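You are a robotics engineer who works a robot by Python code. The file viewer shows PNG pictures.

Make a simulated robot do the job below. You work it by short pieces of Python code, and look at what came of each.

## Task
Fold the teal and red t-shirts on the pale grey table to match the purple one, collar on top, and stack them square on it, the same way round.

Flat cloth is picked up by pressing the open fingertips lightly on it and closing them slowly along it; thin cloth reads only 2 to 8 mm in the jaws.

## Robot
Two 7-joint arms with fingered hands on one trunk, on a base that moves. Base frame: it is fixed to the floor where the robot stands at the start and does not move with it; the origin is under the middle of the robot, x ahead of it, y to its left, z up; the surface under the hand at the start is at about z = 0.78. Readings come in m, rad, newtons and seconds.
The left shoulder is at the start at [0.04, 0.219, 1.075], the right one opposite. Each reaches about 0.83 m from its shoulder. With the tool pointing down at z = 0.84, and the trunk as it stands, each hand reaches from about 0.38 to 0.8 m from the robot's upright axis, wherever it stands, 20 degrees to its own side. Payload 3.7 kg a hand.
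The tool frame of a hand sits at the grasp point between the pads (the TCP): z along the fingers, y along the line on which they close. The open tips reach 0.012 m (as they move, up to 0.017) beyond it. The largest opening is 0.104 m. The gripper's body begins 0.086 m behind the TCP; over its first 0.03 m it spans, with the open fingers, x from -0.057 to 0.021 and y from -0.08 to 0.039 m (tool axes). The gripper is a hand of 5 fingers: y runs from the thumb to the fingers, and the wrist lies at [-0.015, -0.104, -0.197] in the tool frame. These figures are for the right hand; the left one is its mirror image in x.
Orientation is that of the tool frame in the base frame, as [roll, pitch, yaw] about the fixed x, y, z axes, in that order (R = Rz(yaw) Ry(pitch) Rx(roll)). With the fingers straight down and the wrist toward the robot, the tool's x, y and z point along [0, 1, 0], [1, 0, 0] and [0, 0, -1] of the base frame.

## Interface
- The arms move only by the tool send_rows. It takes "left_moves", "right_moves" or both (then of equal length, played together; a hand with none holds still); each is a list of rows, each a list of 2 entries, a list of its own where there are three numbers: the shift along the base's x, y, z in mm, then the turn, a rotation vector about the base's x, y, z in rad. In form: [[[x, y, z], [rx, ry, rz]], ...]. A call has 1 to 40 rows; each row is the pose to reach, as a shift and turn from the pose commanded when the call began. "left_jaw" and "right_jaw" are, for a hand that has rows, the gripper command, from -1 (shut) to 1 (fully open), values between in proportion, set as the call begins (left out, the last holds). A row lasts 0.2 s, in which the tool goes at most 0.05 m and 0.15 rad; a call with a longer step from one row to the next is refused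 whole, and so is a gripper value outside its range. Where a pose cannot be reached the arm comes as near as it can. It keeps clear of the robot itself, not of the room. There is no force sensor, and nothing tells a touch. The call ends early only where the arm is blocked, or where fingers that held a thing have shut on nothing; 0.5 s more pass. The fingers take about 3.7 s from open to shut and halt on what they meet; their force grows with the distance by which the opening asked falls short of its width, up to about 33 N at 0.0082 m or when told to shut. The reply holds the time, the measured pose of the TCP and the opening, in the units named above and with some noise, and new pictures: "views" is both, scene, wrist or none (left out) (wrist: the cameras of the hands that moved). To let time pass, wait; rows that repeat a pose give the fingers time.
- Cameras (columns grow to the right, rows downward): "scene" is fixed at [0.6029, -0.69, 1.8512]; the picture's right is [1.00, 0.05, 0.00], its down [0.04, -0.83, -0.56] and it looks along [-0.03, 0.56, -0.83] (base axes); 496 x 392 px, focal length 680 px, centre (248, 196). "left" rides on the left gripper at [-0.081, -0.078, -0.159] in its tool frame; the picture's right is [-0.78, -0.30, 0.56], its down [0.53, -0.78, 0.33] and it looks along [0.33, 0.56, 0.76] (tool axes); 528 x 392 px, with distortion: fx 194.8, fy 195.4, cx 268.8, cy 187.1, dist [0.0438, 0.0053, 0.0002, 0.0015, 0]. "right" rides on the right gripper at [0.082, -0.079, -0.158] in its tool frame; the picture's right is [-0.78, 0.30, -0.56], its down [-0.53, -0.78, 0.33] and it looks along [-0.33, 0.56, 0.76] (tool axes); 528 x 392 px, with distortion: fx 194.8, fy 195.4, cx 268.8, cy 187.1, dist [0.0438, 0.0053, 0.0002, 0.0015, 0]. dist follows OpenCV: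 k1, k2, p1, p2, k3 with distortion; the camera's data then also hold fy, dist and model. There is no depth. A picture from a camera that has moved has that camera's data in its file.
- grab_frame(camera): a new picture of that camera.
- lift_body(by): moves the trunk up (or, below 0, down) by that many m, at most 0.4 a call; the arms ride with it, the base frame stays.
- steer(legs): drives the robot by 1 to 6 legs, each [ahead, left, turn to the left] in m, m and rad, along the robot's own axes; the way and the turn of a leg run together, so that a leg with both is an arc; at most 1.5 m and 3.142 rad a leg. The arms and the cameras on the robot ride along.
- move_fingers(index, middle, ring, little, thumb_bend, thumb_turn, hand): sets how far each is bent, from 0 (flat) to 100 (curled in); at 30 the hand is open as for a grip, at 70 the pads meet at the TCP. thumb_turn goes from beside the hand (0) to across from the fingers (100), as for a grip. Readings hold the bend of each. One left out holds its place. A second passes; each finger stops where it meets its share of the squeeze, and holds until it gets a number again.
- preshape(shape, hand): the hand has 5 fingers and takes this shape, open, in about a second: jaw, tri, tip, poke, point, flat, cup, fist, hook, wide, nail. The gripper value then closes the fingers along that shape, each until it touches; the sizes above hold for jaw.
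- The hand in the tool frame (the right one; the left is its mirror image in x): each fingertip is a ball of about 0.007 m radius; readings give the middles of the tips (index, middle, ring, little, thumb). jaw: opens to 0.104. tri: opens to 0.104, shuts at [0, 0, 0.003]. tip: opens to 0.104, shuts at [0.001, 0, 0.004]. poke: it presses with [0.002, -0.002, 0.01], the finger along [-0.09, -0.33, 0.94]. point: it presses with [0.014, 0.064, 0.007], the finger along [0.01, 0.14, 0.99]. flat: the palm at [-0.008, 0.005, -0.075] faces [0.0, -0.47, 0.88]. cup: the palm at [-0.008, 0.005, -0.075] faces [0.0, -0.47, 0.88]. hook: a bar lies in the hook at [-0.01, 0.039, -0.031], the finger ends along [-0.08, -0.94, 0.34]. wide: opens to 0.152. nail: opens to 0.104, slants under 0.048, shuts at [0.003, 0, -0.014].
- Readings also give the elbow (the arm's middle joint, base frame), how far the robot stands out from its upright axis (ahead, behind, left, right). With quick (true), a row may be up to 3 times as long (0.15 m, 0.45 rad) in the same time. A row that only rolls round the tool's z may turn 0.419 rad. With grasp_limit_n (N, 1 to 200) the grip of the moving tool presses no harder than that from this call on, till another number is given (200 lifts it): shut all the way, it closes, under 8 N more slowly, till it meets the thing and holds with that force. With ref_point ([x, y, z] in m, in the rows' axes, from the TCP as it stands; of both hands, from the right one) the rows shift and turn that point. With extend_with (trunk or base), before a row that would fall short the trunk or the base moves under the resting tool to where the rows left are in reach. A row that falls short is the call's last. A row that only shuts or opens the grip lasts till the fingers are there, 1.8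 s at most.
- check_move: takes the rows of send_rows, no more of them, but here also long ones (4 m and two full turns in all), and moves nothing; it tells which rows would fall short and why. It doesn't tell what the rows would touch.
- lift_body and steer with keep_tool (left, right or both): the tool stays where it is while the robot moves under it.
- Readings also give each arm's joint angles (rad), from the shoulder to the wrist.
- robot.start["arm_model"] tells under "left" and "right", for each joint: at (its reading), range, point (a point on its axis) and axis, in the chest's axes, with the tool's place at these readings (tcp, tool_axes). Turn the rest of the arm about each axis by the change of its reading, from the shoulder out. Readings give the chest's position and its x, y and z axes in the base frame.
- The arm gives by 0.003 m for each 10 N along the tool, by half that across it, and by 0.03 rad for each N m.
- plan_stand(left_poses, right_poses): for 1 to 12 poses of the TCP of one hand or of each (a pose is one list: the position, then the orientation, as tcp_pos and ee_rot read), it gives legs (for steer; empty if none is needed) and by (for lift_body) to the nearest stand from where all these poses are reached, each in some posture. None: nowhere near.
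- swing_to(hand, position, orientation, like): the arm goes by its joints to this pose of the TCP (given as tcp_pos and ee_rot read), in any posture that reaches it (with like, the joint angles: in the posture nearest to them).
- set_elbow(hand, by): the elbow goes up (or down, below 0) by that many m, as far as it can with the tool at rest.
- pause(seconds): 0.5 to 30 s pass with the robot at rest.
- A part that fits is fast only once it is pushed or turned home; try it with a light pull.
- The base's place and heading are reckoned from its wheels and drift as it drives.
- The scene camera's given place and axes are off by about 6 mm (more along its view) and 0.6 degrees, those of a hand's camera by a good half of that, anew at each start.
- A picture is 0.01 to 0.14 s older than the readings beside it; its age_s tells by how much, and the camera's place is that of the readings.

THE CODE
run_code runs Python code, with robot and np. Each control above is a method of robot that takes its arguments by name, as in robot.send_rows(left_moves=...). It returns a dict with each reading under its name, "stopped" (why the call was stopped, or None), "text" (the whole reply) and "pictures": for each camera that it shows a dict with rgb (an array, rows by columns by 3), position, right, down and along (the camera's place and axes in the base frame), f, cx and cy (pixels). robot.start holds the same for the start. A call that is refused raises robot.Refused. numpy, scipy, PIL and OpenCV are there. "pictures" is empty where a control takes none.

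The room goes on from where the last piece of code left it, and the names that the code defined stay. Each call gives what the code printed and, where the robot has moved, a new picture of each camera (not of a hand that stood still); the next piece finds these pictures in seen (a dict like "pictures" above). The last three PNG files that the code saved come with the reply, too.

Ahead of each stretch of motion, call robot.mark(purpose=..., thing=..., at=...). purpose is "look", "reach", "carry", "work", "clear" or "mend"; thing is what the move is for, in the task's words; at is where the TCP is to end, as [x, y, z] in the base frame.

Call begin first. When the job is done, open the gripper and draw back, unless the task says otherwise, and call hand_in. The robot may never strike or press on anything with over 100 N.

Request:
begin()

```text
The code runs in /workdir/runs/start0.
time_s: 0.0
left_tcp_pos: [0.586, 0.0751, 1.0213]
left_ee_rot: [-3.136, -0.002, 1.574]
left_opening: 0.1036
left_shape: jaw
left_bend: [30.0, 30.0, 30.0, 30.0, 30.0, 97.0]
left_fingertips: [[-0.0057, 0.0579, 0.0033], [0.0115, 0.0587, 0.0048], [0.0287, 0.0604, 0.001], [0.0425, 0.0574, -0.0194], [0.0003, -0.0593, 0.0025]]
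left_joint angles: [1.583, 0.358, -1.1, 1.463, 0.96, -1.695, 0.925]
left_elbow: [0.3432, 0.314, 1.088]
right_tcp_pos: [0.4048, -0.2795, 1.0712]
right_ee_rot: [-3.135, 0.002, 1.571]
right_opening: 0.1036
right_shape: jaw
right_bend: [30.0, 30.0, 30.0, 30.0, 30.0, 97.0]
right_fingertips: [[0.0061, 0.0577, 0.0031], [-0.0101, 0.059, 0.0042], [-0.0278, 0.0585, -0.0001], [-0.0425, 0.0575, -0.0193], [-0.0004, -0.0592, 0.0018]]
right_joint angles: [1.85, 1.19, -1.141, 2.124, -1.639, 1.719, -2.243]
right_elbow: [0.1669, -0.507, 1.1199]
trunk travel left (down, up): [-0.312, 0.159]
robot x, y, heading: [0.0032, 0.0016, -0.004]
stands out: [0.66, 0.39, 0.39, 0.58]
chest position: [0.0019, -0.0012, 1.0748]
chest axes: [[1.0, 0.0, -0.0018], [0.0, 1.0, 0.0012], [0.0018, -0.0012, 1.0]]
at 0 s; pictures: scene, right, left
```

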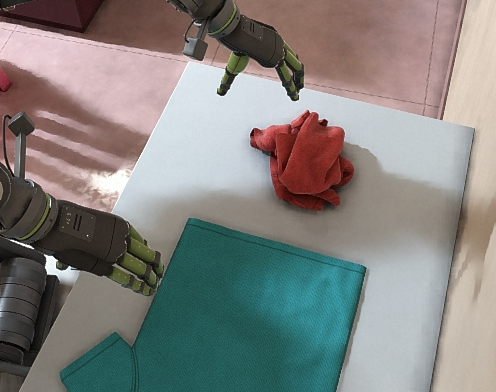

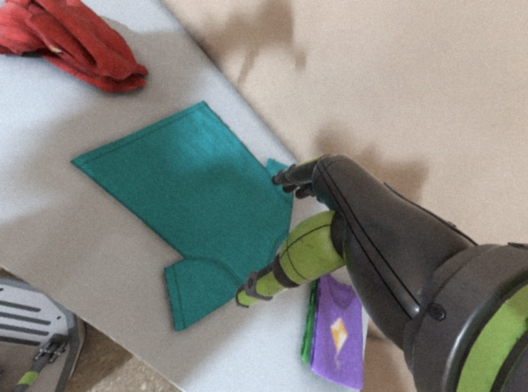

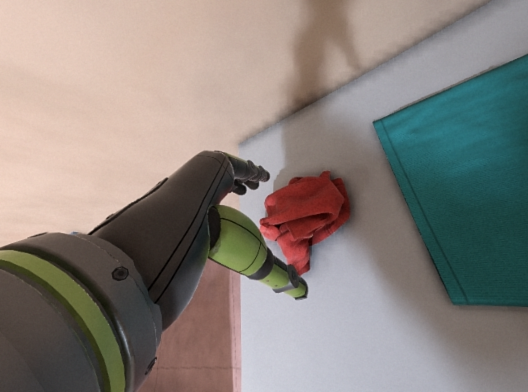

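```python
import numpy as np, cv2, json
from PIL import Image
st=robot.start
print(st.keys())
for k,v in st['pictures'].items():
    print(k,{a:(b if a!='rgb' else b.shape) for a,b in v.items()})
    Image.fromarray(v['rgb']).resize((v['rgb'].shape[1]*3,v['rgb'].shape[0]*3),Image.LANCZOS).save(f'{k}0.png')
print(st['arm_model'])
print(st['text'])
```

```text
dict_keys(['stopped', 'text', 'time_s', 'left_tcp_pos', 'left_ee_rot', 'left_opening', 'left_shape', 'left_bend', 'left_fingertips', 'left_joint angles', 'left_elbow', 'right_tcp_pos', 'right_ee_rot', 'right_opening', 'right_shape', 'right_bend', 'right_fingertips', 'right_joint angles', 'right_elbow', 'trunk travel left (down, up)', 'robot x, y, heading', 'stands out', 'chest position', 'chest axes', 'pictures', 'arm_model'])
scene {'position': array([ 0.6029, -0.69  ,  1.8512]), 'right': array([0.9989, 0.0471, 0.    ]), 'down': array([ 0.039 , -0.8275, -0.56  ]), 'along': array([-0.0264,  0.5594, -0.8285]), 'f': 679.8, 'cx': 248.0, 'cy': 196.0, 'age_s': 0.038, 'rgb': (392, 496, 3)}
right {'position': array([ 0.3271, -0.1965,  1.2304]), 'right': array([ 0.3005, -0.7745,  0.5565]), 'down': array([-0.7787, -0.5362, -0.3258]), 'along': array([ 0.5508, -0.3355, -0.7643]), 'f': 194.8, 'cx': 268.8, 'cy': 187.1, 'fy': 195.4, 'dist': array([0.0438, 0.0053, 0.0002, 0.0015, 0.    ]), 'model': 'radial', 'age_s': 0.04, 'rgb': (392, 528, 3)}
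left {'position': array([ 0.5092, -0.0067,  1.1792]), 'right': array([-0.2956, -0.7766, -0.5564]), 'down': array([-0.7818,  0.5314, -0.3263]), 'along': array([ 0.5491,  0.3385, -0.7642]), 'f': 194.8, 'cx': 268.8, 'cy': 187.1, 'fy': 195.4, 'dist': array([0.0438, 0.0053, 0.0002, 0.0015, 0.    ]), 'model': 'radial', 'age_s': 0.038, 'rgb': (392, 528, 3)}
{'left': {'at': [1.58232, 0.35849, -1.10026, 1.46171, 0.95941, -1.69419, 0.92572], 'range': [[-1.15192, 2.96706], [-0.40143, 2.56563], [-2.56563, 2.56563], [0.03491, 2.51327], [-2.86234, 2.86234], [-2.00713, 2.00713], [-3.00197, 3.00197]], 'point': [[0.0381, 0.1519, 0.0005], [0.0381, 0.2204, 0.0004], [0.1272, 0.2538, 0.0016], [0.3412, 0.315, 0.0134], [0.3973, 0.2497, 0.0555], [0.4782, 0.0922, 0.1465], [0.5112, 0.0923, 0.1025]], 'axis': [[0.0, -1.0, 0.0012], [-0.0134, 0.0012, 0.9999], [-0.9363, -0.3509, -0.0121], [0.171, -0.4255, -0.8886], [-0.4068, 0.791, -0.457], [-0.6366, -0.6042, -0.4791], [-0.6001, -0.002, 0.7999]], 'slides': [False, False, False, False, False, False, False], 'tcp': [0.5823, 0.0775, -0.051], 'tool_axes': [[-0.0042, 1.0, -0.0006], [1.0, 0.0042, -0.0022], [-0.0022, -0.0006, -1.0]]}, 'right': {'at': [1.84953, 1.19049, -1.14145, 2.12441, -1.63834, 1.71932, -2.24327], 'range': [[-1.15192, 2.96706], [-0.40143, 2.56563], [-2.56563, 2.56563], [0.03491, 2.51327], [-2.86234, 2.86234], [-2.00713, 2.00713], [-3.00197, 3.00197]], 'point': [[0.0381, -0.1494, 0.0008], [0.0381, -0.2179, 0.0009], [0.072, -0.3062, 0.0108], [0.1651, -0.5056, 0.0465], [0.2164, -0.4451, 0.1003], [0.2969, -0.2907, 0.1967], [0.3299, -0.2909, 0.1527]], 'axis': [[0.0, -1.0, 0.0012], [0.2769, -0.0011, -0.9609], [0.3567, -0.9284, 0.1039], [-0.6232, -0.1536, 0.7669], [0.4045, 0.7759, 0.4841], [-0.6258, 0.6208, -0.4722], [0.5997, -0.004, -0.8002]],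 'slides': [False, False, False, False, False, False, False], 'tcp': [0.4009, -0.2766, -0.0009], 'tool_axes': [[0.0002, 1.0, -0.0049], [1.0, -0.0002, -0.0026], [-0.0026, -0.0049, -1.0]]}}
time_s: 0.0
left_tcp_pos: [0.586, 0.0751, 1.0213]
left_ee_rot: [-3.136, -0.002, 1.574]
left_opening: 0.1036
left_shape: jaw
left_bend: [30.0, 30.0, 30.0, 30.0, 30.0, 97.0]
left_fingertips: [[-0.0057, 0.0579, 0.0033], [0.0115, 0.0587, 0.0048], [0.0287, 0.0604, 0.001], [0.0425, 0.0574, -0.0194], [0.0003, -0.0593, 0.0025]]
left_joint angles: [1.583, 0.358, -1.1, 1.463, 0.96, -1.695, 0.925]
left_elbow: [0.3432, 0.314, 1.088]
right_tcp_pos: [0.4048, -0.2795, 1.0712]
right_ee_rot: [-3.135, 0.002, 1.571]
right_opening: 0.1036
right_shape: jaw
right_bend: [30.0, 30.0, 30.0, 30.0, 30.0, 97.0]
right_fingertips: [[0.0061, 0.0577, 0.0031], [-0.0101, 0.059, 0.0042], [-0.0278, 0.0585, -0.0001], [-0.0425, 0.0575, -0.0193], [-0.0004, -0.0592, 0.0018]]
right_joint angles: [1.85, 1.19, -1.141, 2.124, -1.639, 1.719, -2.243]
right_elbow: [0.1669, -0.507, 1.1199]
trunk travel left (down, up): [-0.312, 0.159]
robot x, y, heading: [0.0032, 0.0016, -0.004]
stands out: [0.66, 0.39, 0.39, 0.58]
chest position: [0.0019, -0.0012, 1.0748]
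chest axes: [[1.0, 0.0, -0.0018], [0.0, 1.0, 0.0012], [0.0018, -0.0012, 1.0]]
at 0 s; pictures: scene0.png, right0.png, left0.png
```

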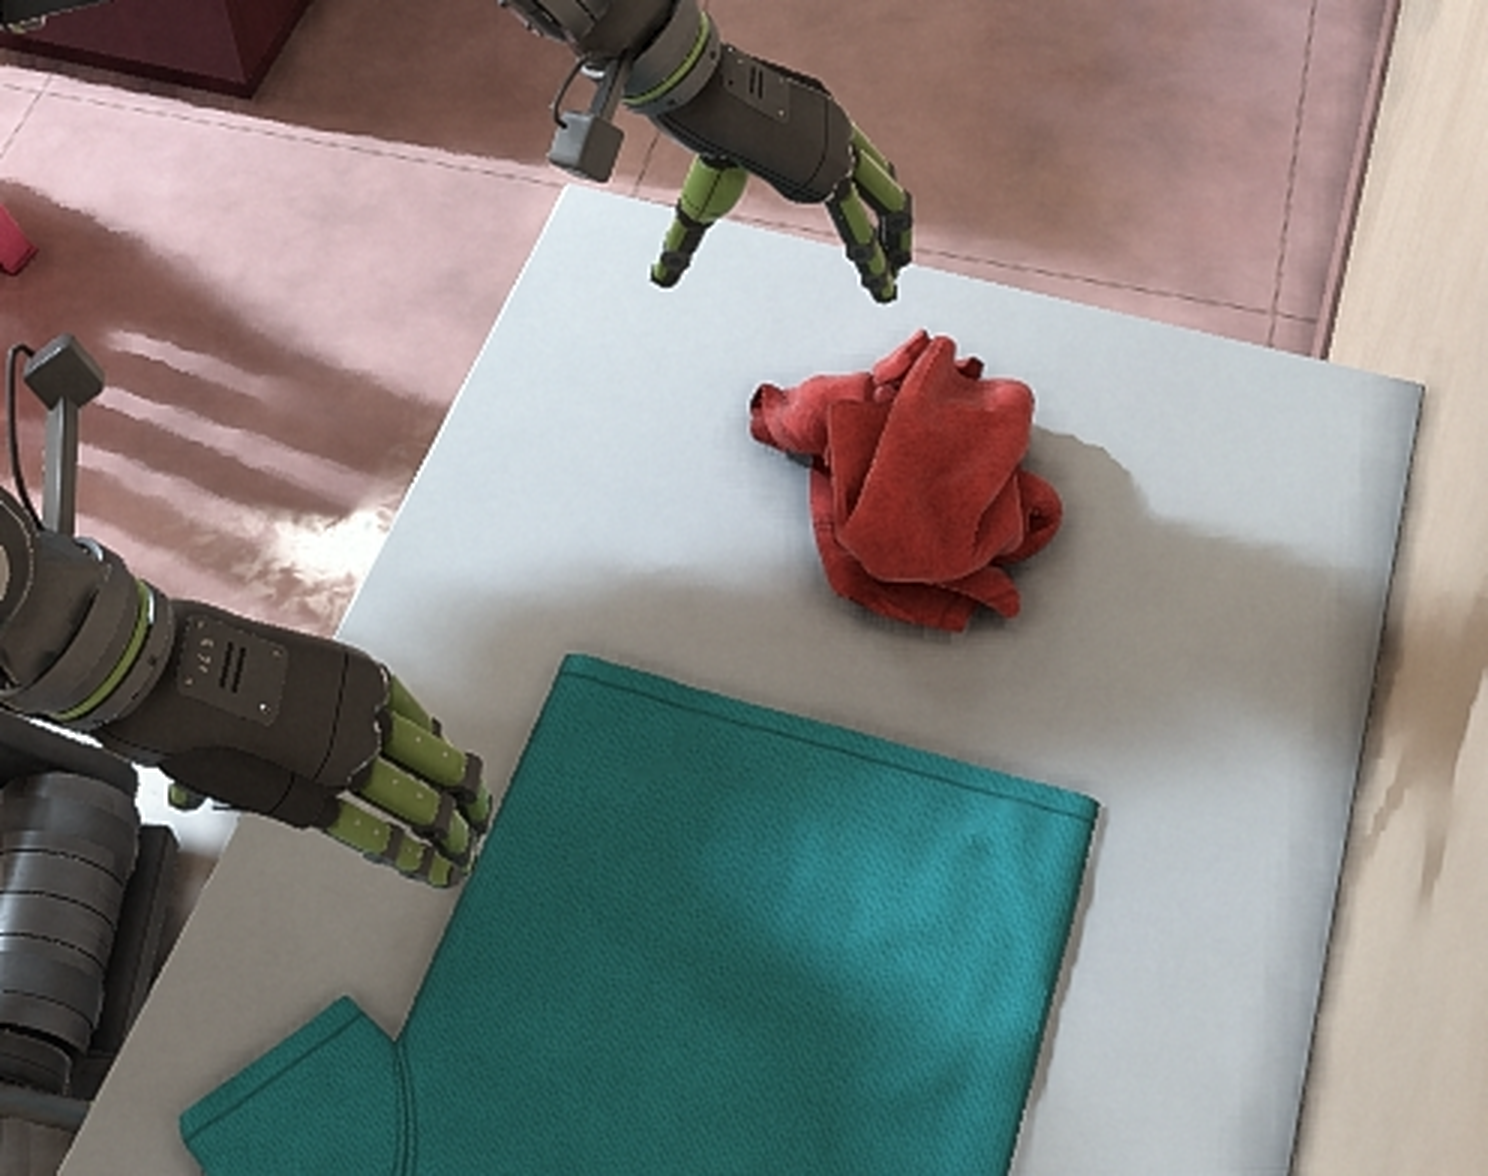

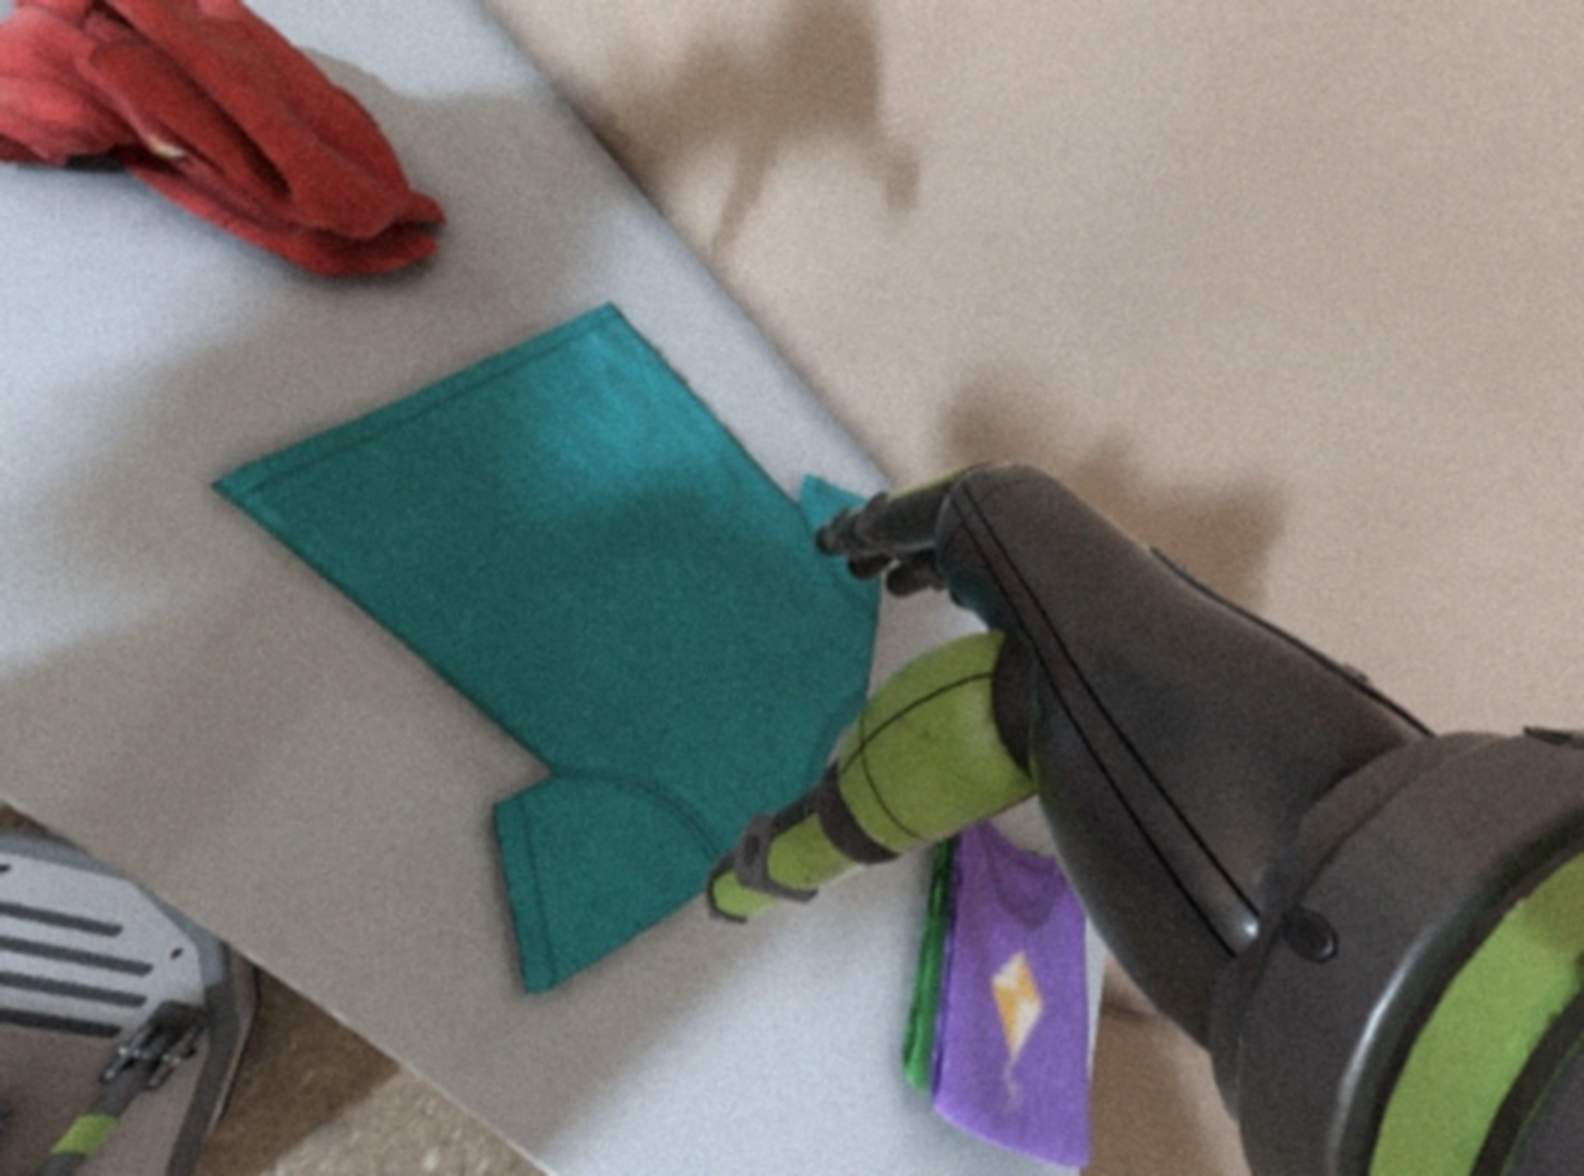

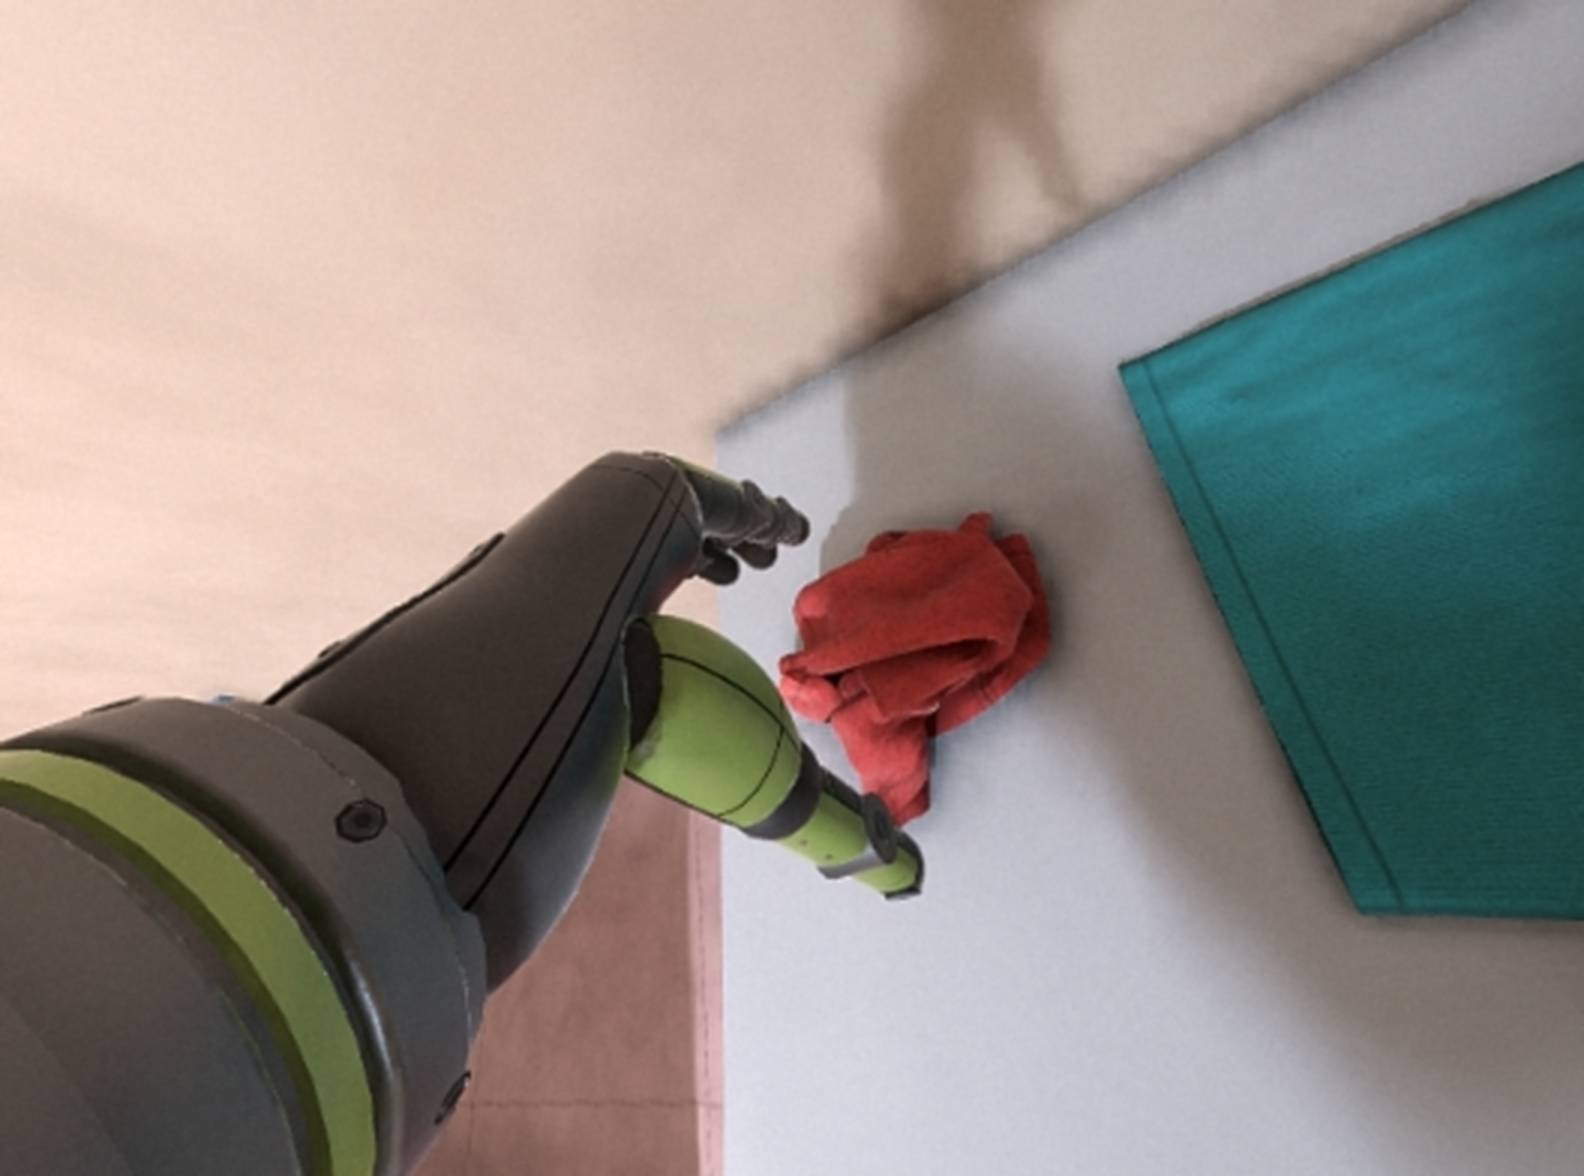

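```python
from scipy.spatial.transform import Rotation as Rot
def K_of(c):
    return np.array([[c['f'],0,c['cx']],[0,c.get('fy',c['f']),c['cy']],[0,0,1.]]), np.array(c.get('dist',np.zeros(5)),float)
def camR(c): return np.array([c['right'],c['down'],c['along']],float)
def ray(c,uv):
    K,d=K_of(c); uv=np.array(uv,float).reshape(-1,1,2)
    n=cv2.undistortPointsIter(uv,K,d,None,None,(3,100,1e-9)).reshape(-1,2)
    r=np.c_[n,np.ones(len(n))]@camR(c)
    return r/np.linalg.norm(r,axis=1,keepdims=True)
def onz(c,uv,z=0.78):
    r=ray(c,uv); p=np.array(c['position'])
    return (p+r*((z-p[2])/r[:,2])[:,None]).squeeze()
def proj(c,P):
    P=np.array(P,float).reshape(-1,3); K,d=K_of(c)
    q=(P-np.array(c['position']))@camR(c).T
    z=q[:,2]; zz=np.where(z>1e-3,z,1e-3); x=q[:,0]/zz; y=q[:,1]/zz
    r2=x*x+y*y; k=1+d[0]*r2+d[1]*r2*r2
    xd=x*k+2*d[2]*x*y+d[3]*(r2+2*x*x); yd=y*k+d[2]*(r2+2*y*y)+2*d[3]*x*y
    uv=np.c_[K[0,0]*xd+K[0,2],K[1,1]*yd+K[1,2]]; uv[(z<=1e-3)|(r2>9)]=-1000
    return uv
def tri(cs,uvs):
    A=np.zeros((3,3));b=np.zeros(3);L=[]
    for c,uv in zip(cs,uvs):
        r=ray(c,uv)[0];M=np.eye(3)-np.outer(r,r);A+=M;b+=M@c['position'];L.append((M,c['position']))
    p=np.linalg.solve(A,b); return p,[float(np.linalg.norm(M@(p-o))) for M,o in L]
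def ortho(c,xr=(0.1,1.1),yr=(-1.3,0.5),z=0.78,s=800,grid=0.1,T=None):
    # up = +x, right = -y
    H=int((xr[1]-xr[0])*s);W=int((yr[1]-yr[0])*s)
    X,Y=np.meshgrid(xr[1]-np.arange(H)/s,yr[1]-np.arange(W)/s,indexing='ij')
    P=np.c_[X.ravel(),Y.ravel(),np.full(X.size,z)]
    if T is not None: P=T(P)
    uv=proj(c,P).astype(np.float32)
    im=cv2.remap(c['rgb'],uv[:,0].reshape(H,W),uv[:,1].reshape(H,W),cv2.INTER_CUBIC)
    if grid:
        ov=im.copy()
        for x in np.arange(np.ceil(xr[0]/grid)*grid,xr[1],grid):
            v=int(round((xr[1]-x)*s));cv2.line(ov,(0,v),(W,v),(255,255,0),1)
        for y in np.arange(np.ceil(yr[0]/grid)*grid,yr[1],grid):
            u=int(round((yr[1]-y)*s));cv2.line(ov,(u,0),(u,H),(255,255,0),1)
        im=cv2.addWeighted(im,0.7,ov,0.3,0)
        for x in np.arange(np.ceil(xr[0]/grid)*grid,xr[1],grid):
            v=int(round((xr[1]-x)*s));cv2.putText(im,f'{x:.2f}',(2,v-2),0,0.45,(255,255,0),1)
        for y in np.arange(np.ceil(yr[0]/grid)*grid,yr[1],grid):
            u=int(round((yr[1]-y)*s));cv2.putText(im,f'{y:.2f}',(u+2,14),0,0.45,(255,255,0),1)
    return im
def save(im,n): Image.fromarray(im).save(n)
P0=st['pictures']
for k in P0: save(ortho(P0[k]),f'o_{k}.png')
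print('hem near',tri([P0['scene'],P0['right'],P0['left']],[(569/3-.33,655/3-.33),(213/3-.33,486/3-.33),(1362/3-.33,913/3-.33)]))
print('hem far',tri([P0['scene'],P0['right'],P0['left']],[(1099/3-.33,800/3-.33),(611/3-.33,303/3-.33),(1119/3-.33,366/3-.33)]))
print('table corner',tri([P0['scene'],P0['left']],[(1424/3-.33,385/3-.33),(718/3-.33,433/3-.33)]))
print('sleeve',tri([P0['scene'],P0['right']],[(346/3-.33,996/3-.33),(493/3-.33,806/3-.33)]))
print('sleeve2',tri([P0['scene'],P0['right']],[(180/3-.33,1122/3-.33),(528/3-.33,994/3-.33)]))
```

```text
hem near (array([ 0.46068719, -0.01977316,  0.77168947]), [0.0031859246813587686, 0.004849660451873296, 0.005067833682698823])
hem far (array([ 0.78457461, -0.10716635,  0.77248286]), [0.0037035857055563903, 0.006065954701944528, 0.004513914942326629])
table corner (array([1.02267303, 0.2230004 , 0.77467422]), [0.0029608199413981733, 0.0029608199413978967])
sleeve (array([ 0.35687781, -0.25084962,  0.77686033]), [0.0016598922840378586, 0.001659892284037904])
sleeve2 (array([ 0.27715605, -0.32596978,  0.77462931]), [0.002245799020807213, 0.0022457990208072385])
at 0 s; pictures: o_scene.png, o_right.png, o_left.png
```

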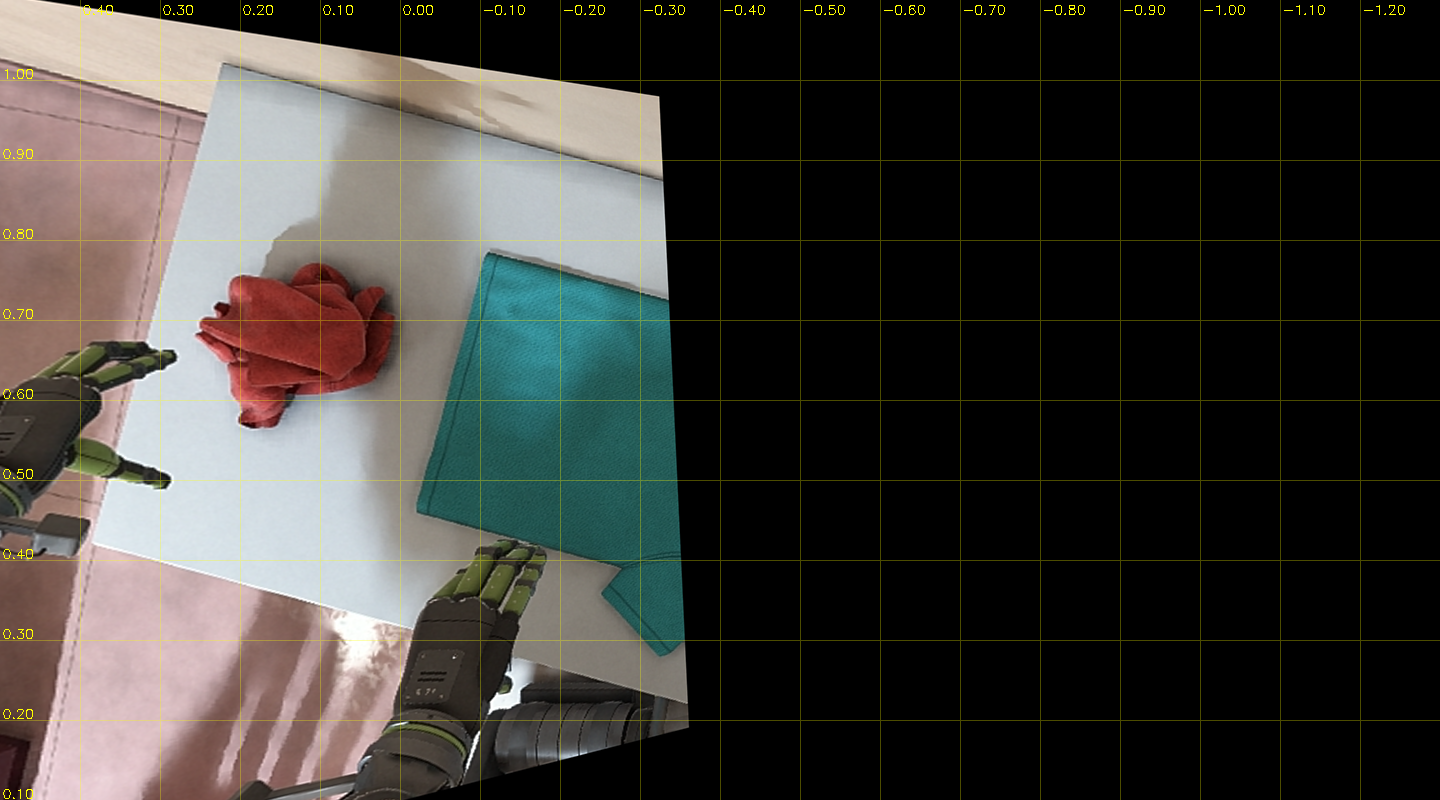

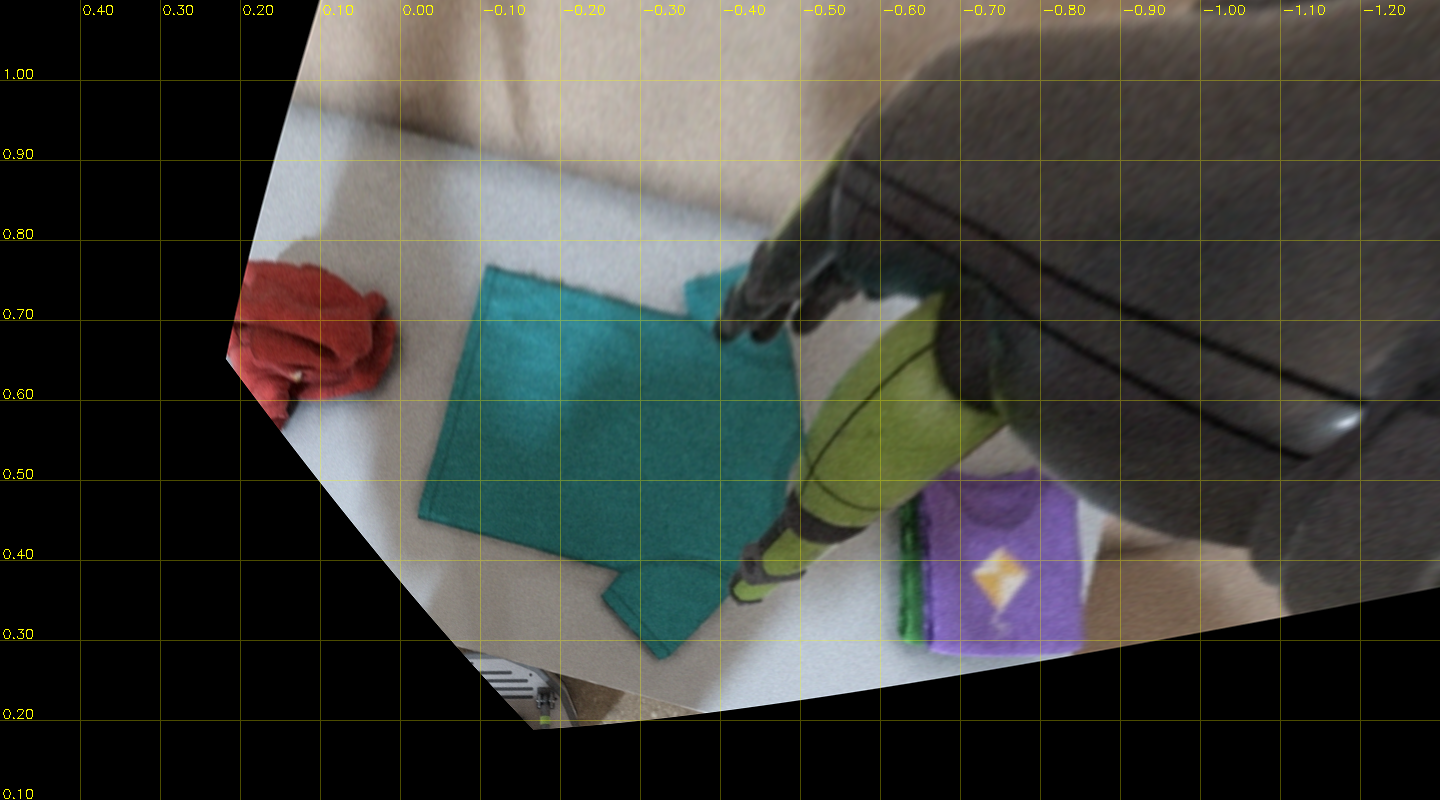

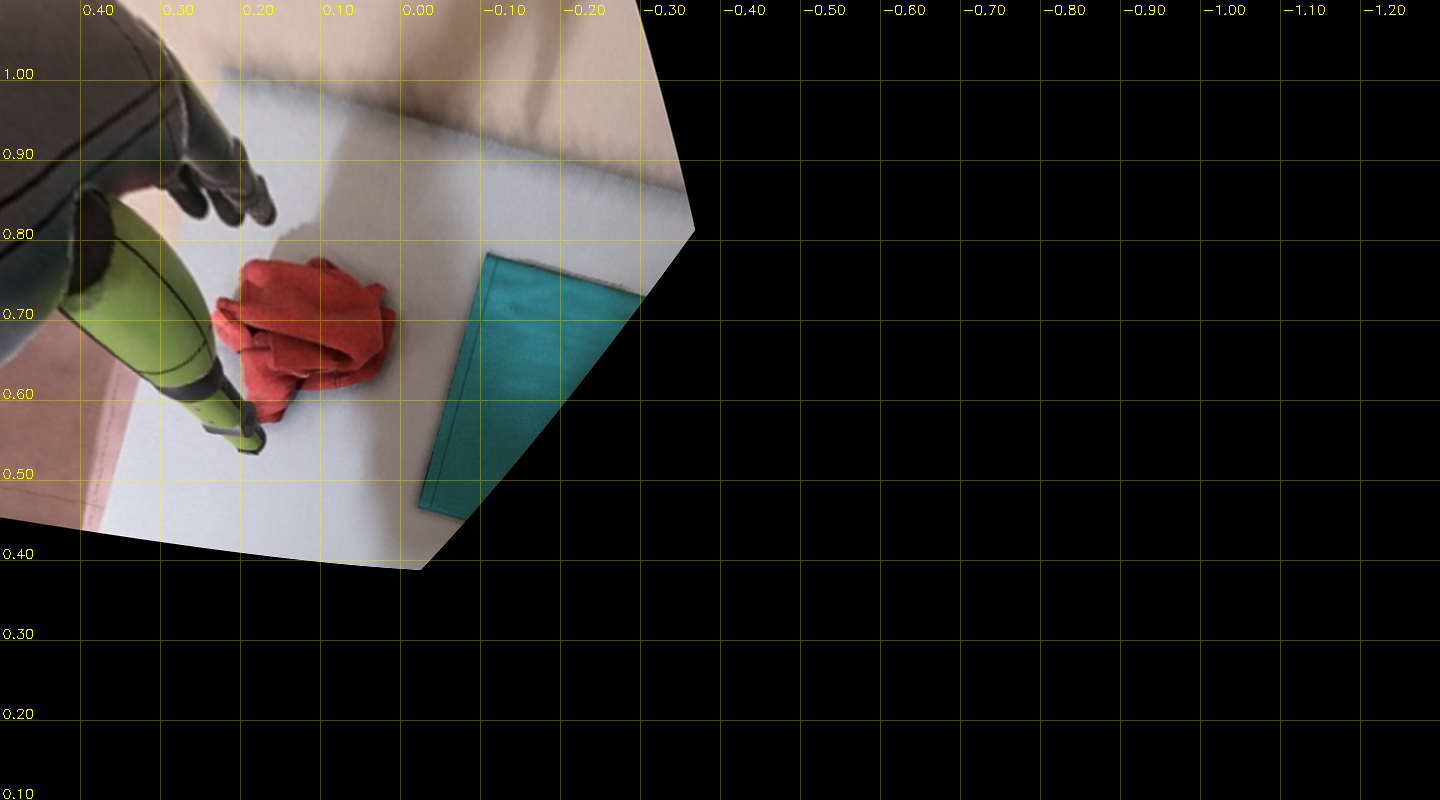

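```python
import time
def grab(cam,n=1):
    fs=[robot.grab_frame(camera=cam) for i in range(n)]
    ps=[f['pictures'][cam] for f in fs]
    c=dict(ps[-1]); c['rgb']=np.mean([p['rgb'].astype(float) for p in ps],0).round().astype(np.uint8)
    for k in ['position','right','down','along']: c[k]=np.mean([p[k] for p in ps],0)
    return c
t=time.time()
cr=grab('right',8); cs0=grab('scene',4); cl=grab('left',4)
print(time.time()-t)
print(cr['position'],cr['along'])
TH=np.radians(-15.0); ZT=0.775
Rt=Rot.from_euler('z',TH).as_matrix()
def T2B(P): return np.array(P,float)@Rt.T
def B2T(P): return np.array(P,float)@Rt
def omap(c,ur=(0.25,0.98),vr=(-0.8,0.52),z=None,s=1000,grid=0.05): return ortho(c,ur,vr,ZT+0.004 if z is None else z,s,grid,T2B)
save(omap(cr,vr=(-0.8,0.2),s=1400),'a.png')
save(omap(cs0,vr=(-0.35,0.52),s=1400),'b.png')
save(cv2.resize(cr['rgb'][250:392,270:400],None,fx=7,fy=7,interpolation=cv2.INTER_CUBIC),'c.png')
```

```text
3.7218236923217773
[ 0.3271 -0.1965  1.2304] [ 0.5508 -0.3355 -0.7643]
at 0 s; pictures: a.png, b.png, c.png
```

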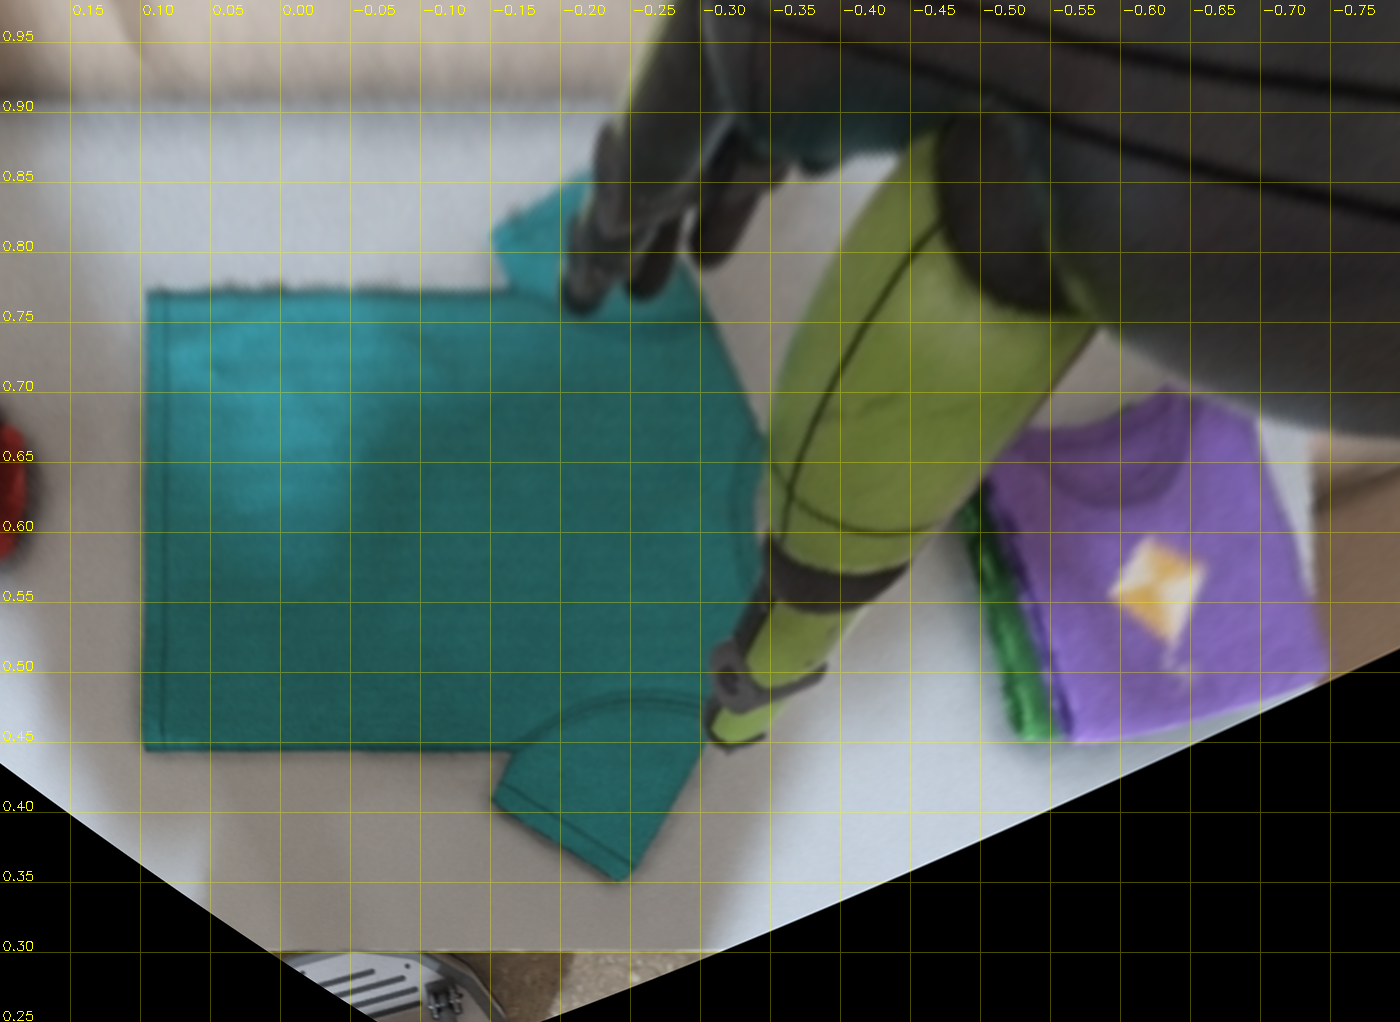

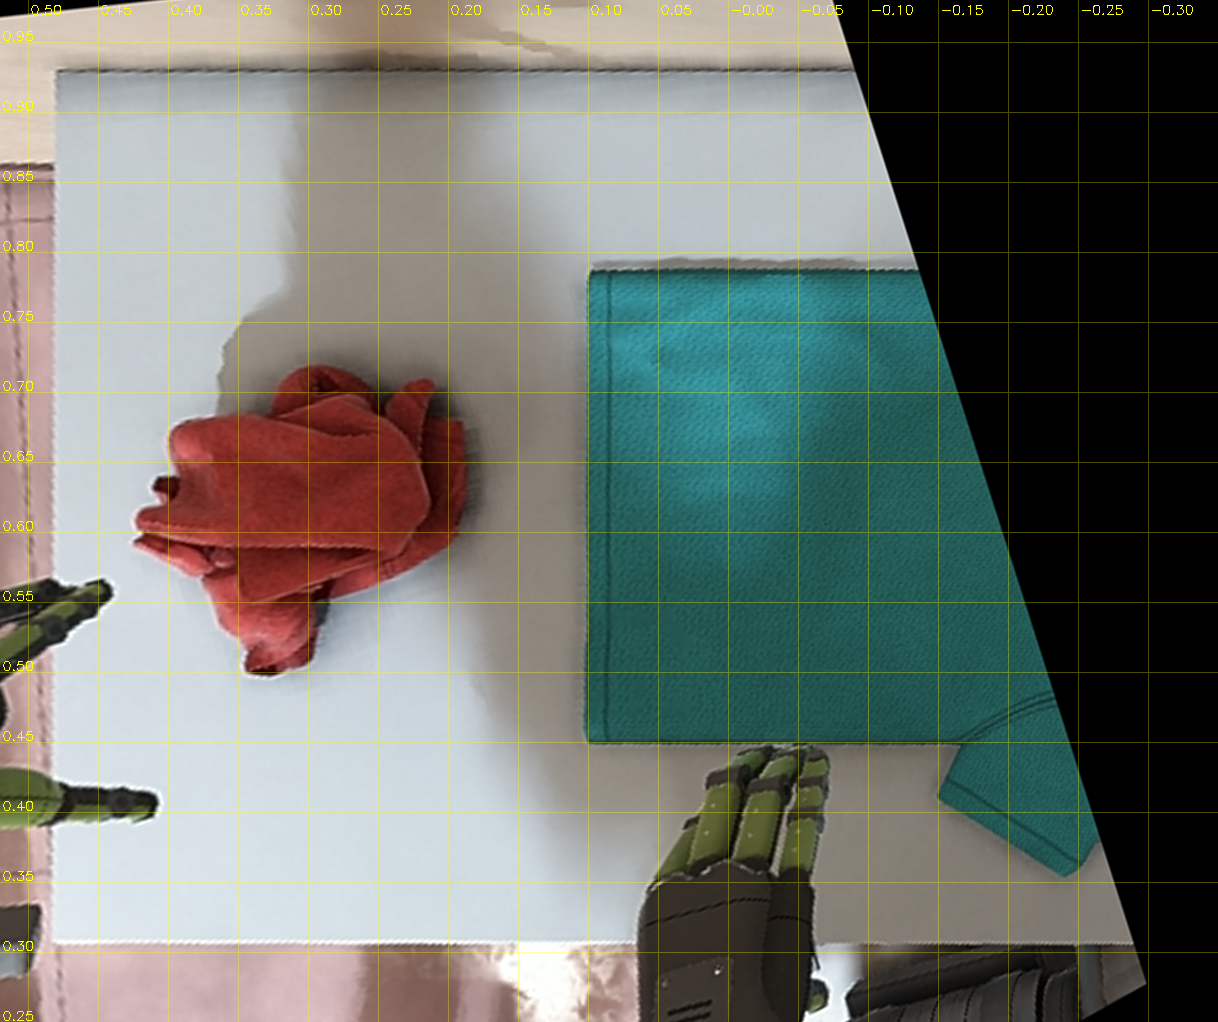

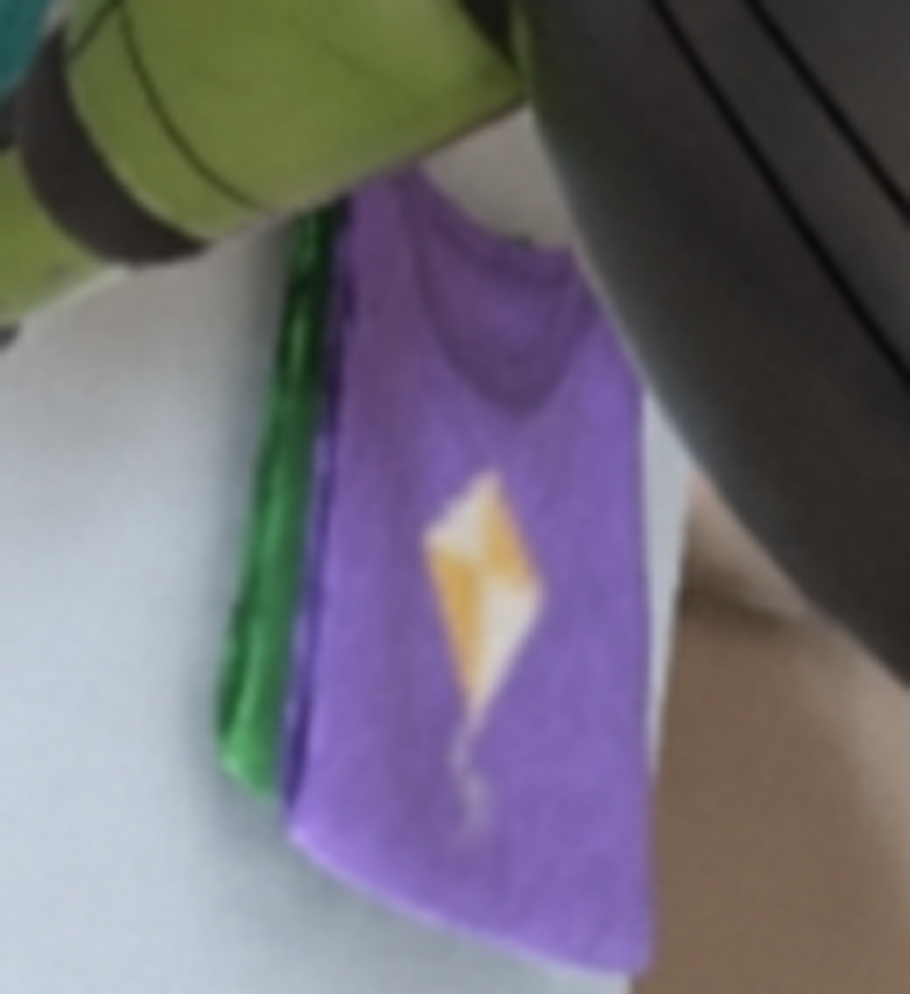

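```python
from scipy.optimize import least_squares
AM=st['arm_model']
def fk(h,q,full=False):
    m=AM[h]; R=np.eye(3); t=np.zeros(3); pts=[]; axs=[]
    for i in range(7):
        a=np.array(m['axis'][i]);a=a/np.linalg.norm(a);p=np.array(m['point'][i])
        pts.append(R@p+t); axs.append(R@a)
        Ri=Rot.from_rotvec(a*(q[i]-m['at'][i])).as_matrix()
        t=R@(p-Ri@p)+t; R=R@Ri
    P=R@np.array(m['tcp'])+t; Rr=R@np.array(m['tool_axes']).T
    return (P,Rr,np.array(pts),np.array(axs)) if full else (P,Rr)
def ik(h,P,R,q0,w=0.002):
    rg=np.array(AM[h]['range']); q0=np.clip(q0,rg[:,0]+0.06,rg[:,1]-0.06)
    def f(q):
        p,r=fk(h,q); return np.r_[p-P,0.2*Rot.from_matrix(r@R.T).as_rotvec(),w*(q-q0)]
    s=least_squares(f,q0,bounds=(rg[:,0]+0.05,rg[:,1]-0.05),max_nfev=60)
    return s.x,np.linalg.norm(s.fun[:6])
R0=np.array([[0,1,0],[1,0,0],[0,0,-1.]])  # columns: tool x,y,z in base
def Rtool(yaw=0,pitch=0,roll=0):
    # degrees, table frame. yaw: ccw from +u of the tool's y. pitch>0: tips point forward (along tool y). roll>0: tips point to the left
    return Rt@Rot.from_euler('z',yaw,degrees=True).as_matrix()@Rot.from_euler('y',-pitch,degrees=True).as_matrix()@Rot.from_euler('x',roll,degrees=True).as_matrix()@R0
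def chest_of(u,v,hd,z=1.075): return T2B([u,v,z]),Rot.from_euler('z',TH+np.radians(hd)).as_matrix()
def test(h,stand,pt,Rw,q0=None):
    c,Rc=chest_of(*stand)
    q,e=ik(h,Rc.T@(T2B(pt)-c),Rc.T@Rw,np.array(AM[h]['at']) if q0 is None else q0)
    el=B2T(Rc@fk(h,q,True)[2][3]+c)
    return q,e,el
np.set_printoptions(precision=3,suppress=True,linewidth=160)
for h in ['left','right']:
    P,R,pts,axs=fk(h,AM[h]['at'],True); print(h,np.linalg.norm(pts[3]-pts[1]),np.linalg.norm(pts[5]-pts[3]),R.T@(pts[5]-P),R.T@(pts[6]-P))
for stand in [(0,0,15,1.075),(0,-0.08,0,1.075),(0.06,-0.08,0,1.075),(0.1,-0.08,0,1.075),(0.06,-0.08,0,1.0)]:
    print(stand)
    for h,pt in [('left',(0.46,0.08,0.785)),('left',(0.61,0.08,0.8)),('left',(0.775,0.08,0.785)),('right',(0.375,-0.235,0.785)),('right',(0.70,-0.235,0.8)),('right',(0.86,-0.235,0.785))]:
        q,e,el=test(h,stand,pt,Rtool(0)); print('  ',h,pt,round(e,4),q,el)
```

```text
left 0.31778572969848723 0.2934696747536276 [ 0.015 -0.104 -0.197] [ 0.015 -0.071 -0.153]
right 0.31777295353758483 0.29345066024802197 [-0.015 -0.105 -0.197] [-0.015 -0.071 -0.153]
(0, 0, 15, 1.075)
   left (0.46, 0.08, 0.785) 0.0 [ 1.141  0.276 -1.402  1.814  0.577 -1.472  1.201] [0.237 0.361 0.949]
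   left (0.61, 0.08, 0.8) 0.0 [ 1.273 -0.003 -1.329  1.06   0.73  -1.169  0.837] [0.279 0.282 0.987]
   left (0.775, 0.08, 0.785) 0.0758 [ 1.366 -0.351 -1.529  0.169  1.12  -0.575  0.46 ] [0.288 0.173 1.018]
   right (0.375, -0.235, 0.785) 0.028 [ 1.396  1.646 -1.855  2.463 -2.498  1.049 -1.792] [ 0.17  -0.509  1.072]
   right (0.7, -0.235, 0.8) 0.0 [ 1.314  0.97  -1.426  1.295 -2.109  0.949 -2.404] [ 0.342 -0.393  1.03 ]
   right (0.86, -0.235, 0.785) 0.0463 [ 1.399  0.428 -1.673  0.233 -1.593  0.603 -2.952] [ 0.405 -0.235  1.024]
(0, -0.08, 0, 1.075)
   left (0.46, 0.08, 0.785) 0.0 [ 1.047  0.838 -1.29   2.119  0.609 -1.424  1.241] [0.237 0.363 0.967]
   left (0.61, 0.08, 0.8) 0.0 [ 1.183  0.583 -1.23   1.488  0.747 -1.233  0.9  ] [0.296 0.299 0.978]
   left (0.775, 0.08, 0.785) 0.0223 [ 1.378 -0.013 -1.117  0.134  0.964 -0.732  0.205] [0.351 0.118 1.024]
   right (0.375, -0.235, 0.785) 0.0001 [ 1.155  0.929 -1.537  2.415 -2.602  1.507 -1.631] [ 0.227 -0.54   0.994]
   right (0.7, -0.235, 0.8) 0.0001 [ 1.388  0.352 -1.476  0.916 -2.125  0.964 -2.439] [ 0.338 -0.389  1.023]
   right (0.86, -0.235, 0.785) 0.0892 [ 1.372 -0.006 -1.377  0.132 -1.999  0.52  -2.854] [ 0.35  -0.276  1.018]
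(0.06, -0.08, 0, 1.075)
   left (0.46, 0.08, 0.785) 0.0 [ 1.006  0.906 -1.329  2.333  0.547 -1.515  1.362] [0.279 0.378 0.966]
   left (0.61, 0.08, 0.8) 0.0 [ 1.135  0.701 -1.241  1.771  0.707 -1.325  1.041] [0.332 0.33  0.974]
   left (0.775, 0.08, 0.785) 0.0001 [ 1.28   0.262 -1.204  0.756  0.854 -0.985  0.543] [0.398 0.204 0.993]
   right (0.375, -0.235, 0.785) 0.0323 [ 1.231  0.877 -1.653  2.463 -2.522  1.582 -1.529] [ 0.303 -0.529  1.002]
   right (0.7, -0.235, 0.8) 0.0 [ 1.355  0.535 -1.474  1.324 -2.249  1.08  -2.214] [ 0.375 -0.443  1.018]
   right (0.86, -0.235, 0.785) 0.0416 [ 1.388 -0.01  -1.406  0.133 -1.92   0.651 -2.901] [ 0.41  -0.275  1.022]
(0.1, -0.08, 0, 1.075)
   left (0.46, 0.08, 0.785) 0.0007 [ 0.978  0.936 -1.367  2.463  0.497 -1.583  1.439] [0.31  0.384 0.965]
   left (0.61, 0.08, 0.8) 0.0 [ 1.106  0.768 -1.252  1.939  0.681 -1.382  1.128] [0.357 0.347 0.973]
   left (0.775, 0.08, 0.785) 0.0 [ 1.226  0.411 -1.227  1.09   0.793 -1.084  0.716] [0.421 0.25  0.981]
   right (0.375, -0.235, 0.785) 0.0592 [ 1.276  0.777 -1.719  2.463 -2.435  1.673 -1.436] [ 0.367 -0.506  1.004]
   right (0.7, -0.235, 0.8) 0.0 [ 1.331  0.627 -1.47   1.537 -2.306  1.15  -2.104] [ 0.4   -0.468  1.015]
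   right (0.86, -0.235, 0.785) 0.0113 [ 1.399 -0.011 -1.398  0.14  -1.903  0.754 -2.922] [ 0.451 -0.275  1.026]
(0.06, -0.08, 0, 1.0)
   left (0.46, 0.08, 0.785) 0.0 [ 1.162  0.895 -1.199  2.39   0.79  -1.66   1.332] [0.296 0.376 0.923]
   left (0.61, 0.08, 0.8) 0.0 [ 1.259  0.698 -1.168  1.804  0.833 -1.466  0.995] [0.343 0.33  0.93 ]
   left (0.775, 0.08, 0.785) 0.0 [ 1.385  0.289 -1.169  0.829  0.89  -1.131  0.531] [0.404 0.213 0.951]
   right (0.375, -0.235, 0.785) 0.0438 [ 1.52   0.86  -1.543  2.463 -2.091  1.644 -1.565] [ 0.32  -0.525  0.991]
   right (0.7, -0.235, 0.8) 0.0 [ 1.482  0.549 -1.439  1.36  -2.144  1.199 -2.262] [ 0.378 -0.446  0.979]
   right (0.86, -0.235, 0.785) 0.0353 [ 1.505 -0.011 -1.373  0.134 -1.909  0.781 -2.934] [ 0.415 -0.275  0.985]
at 0 s; pictures: none, as the robot has not moved
```

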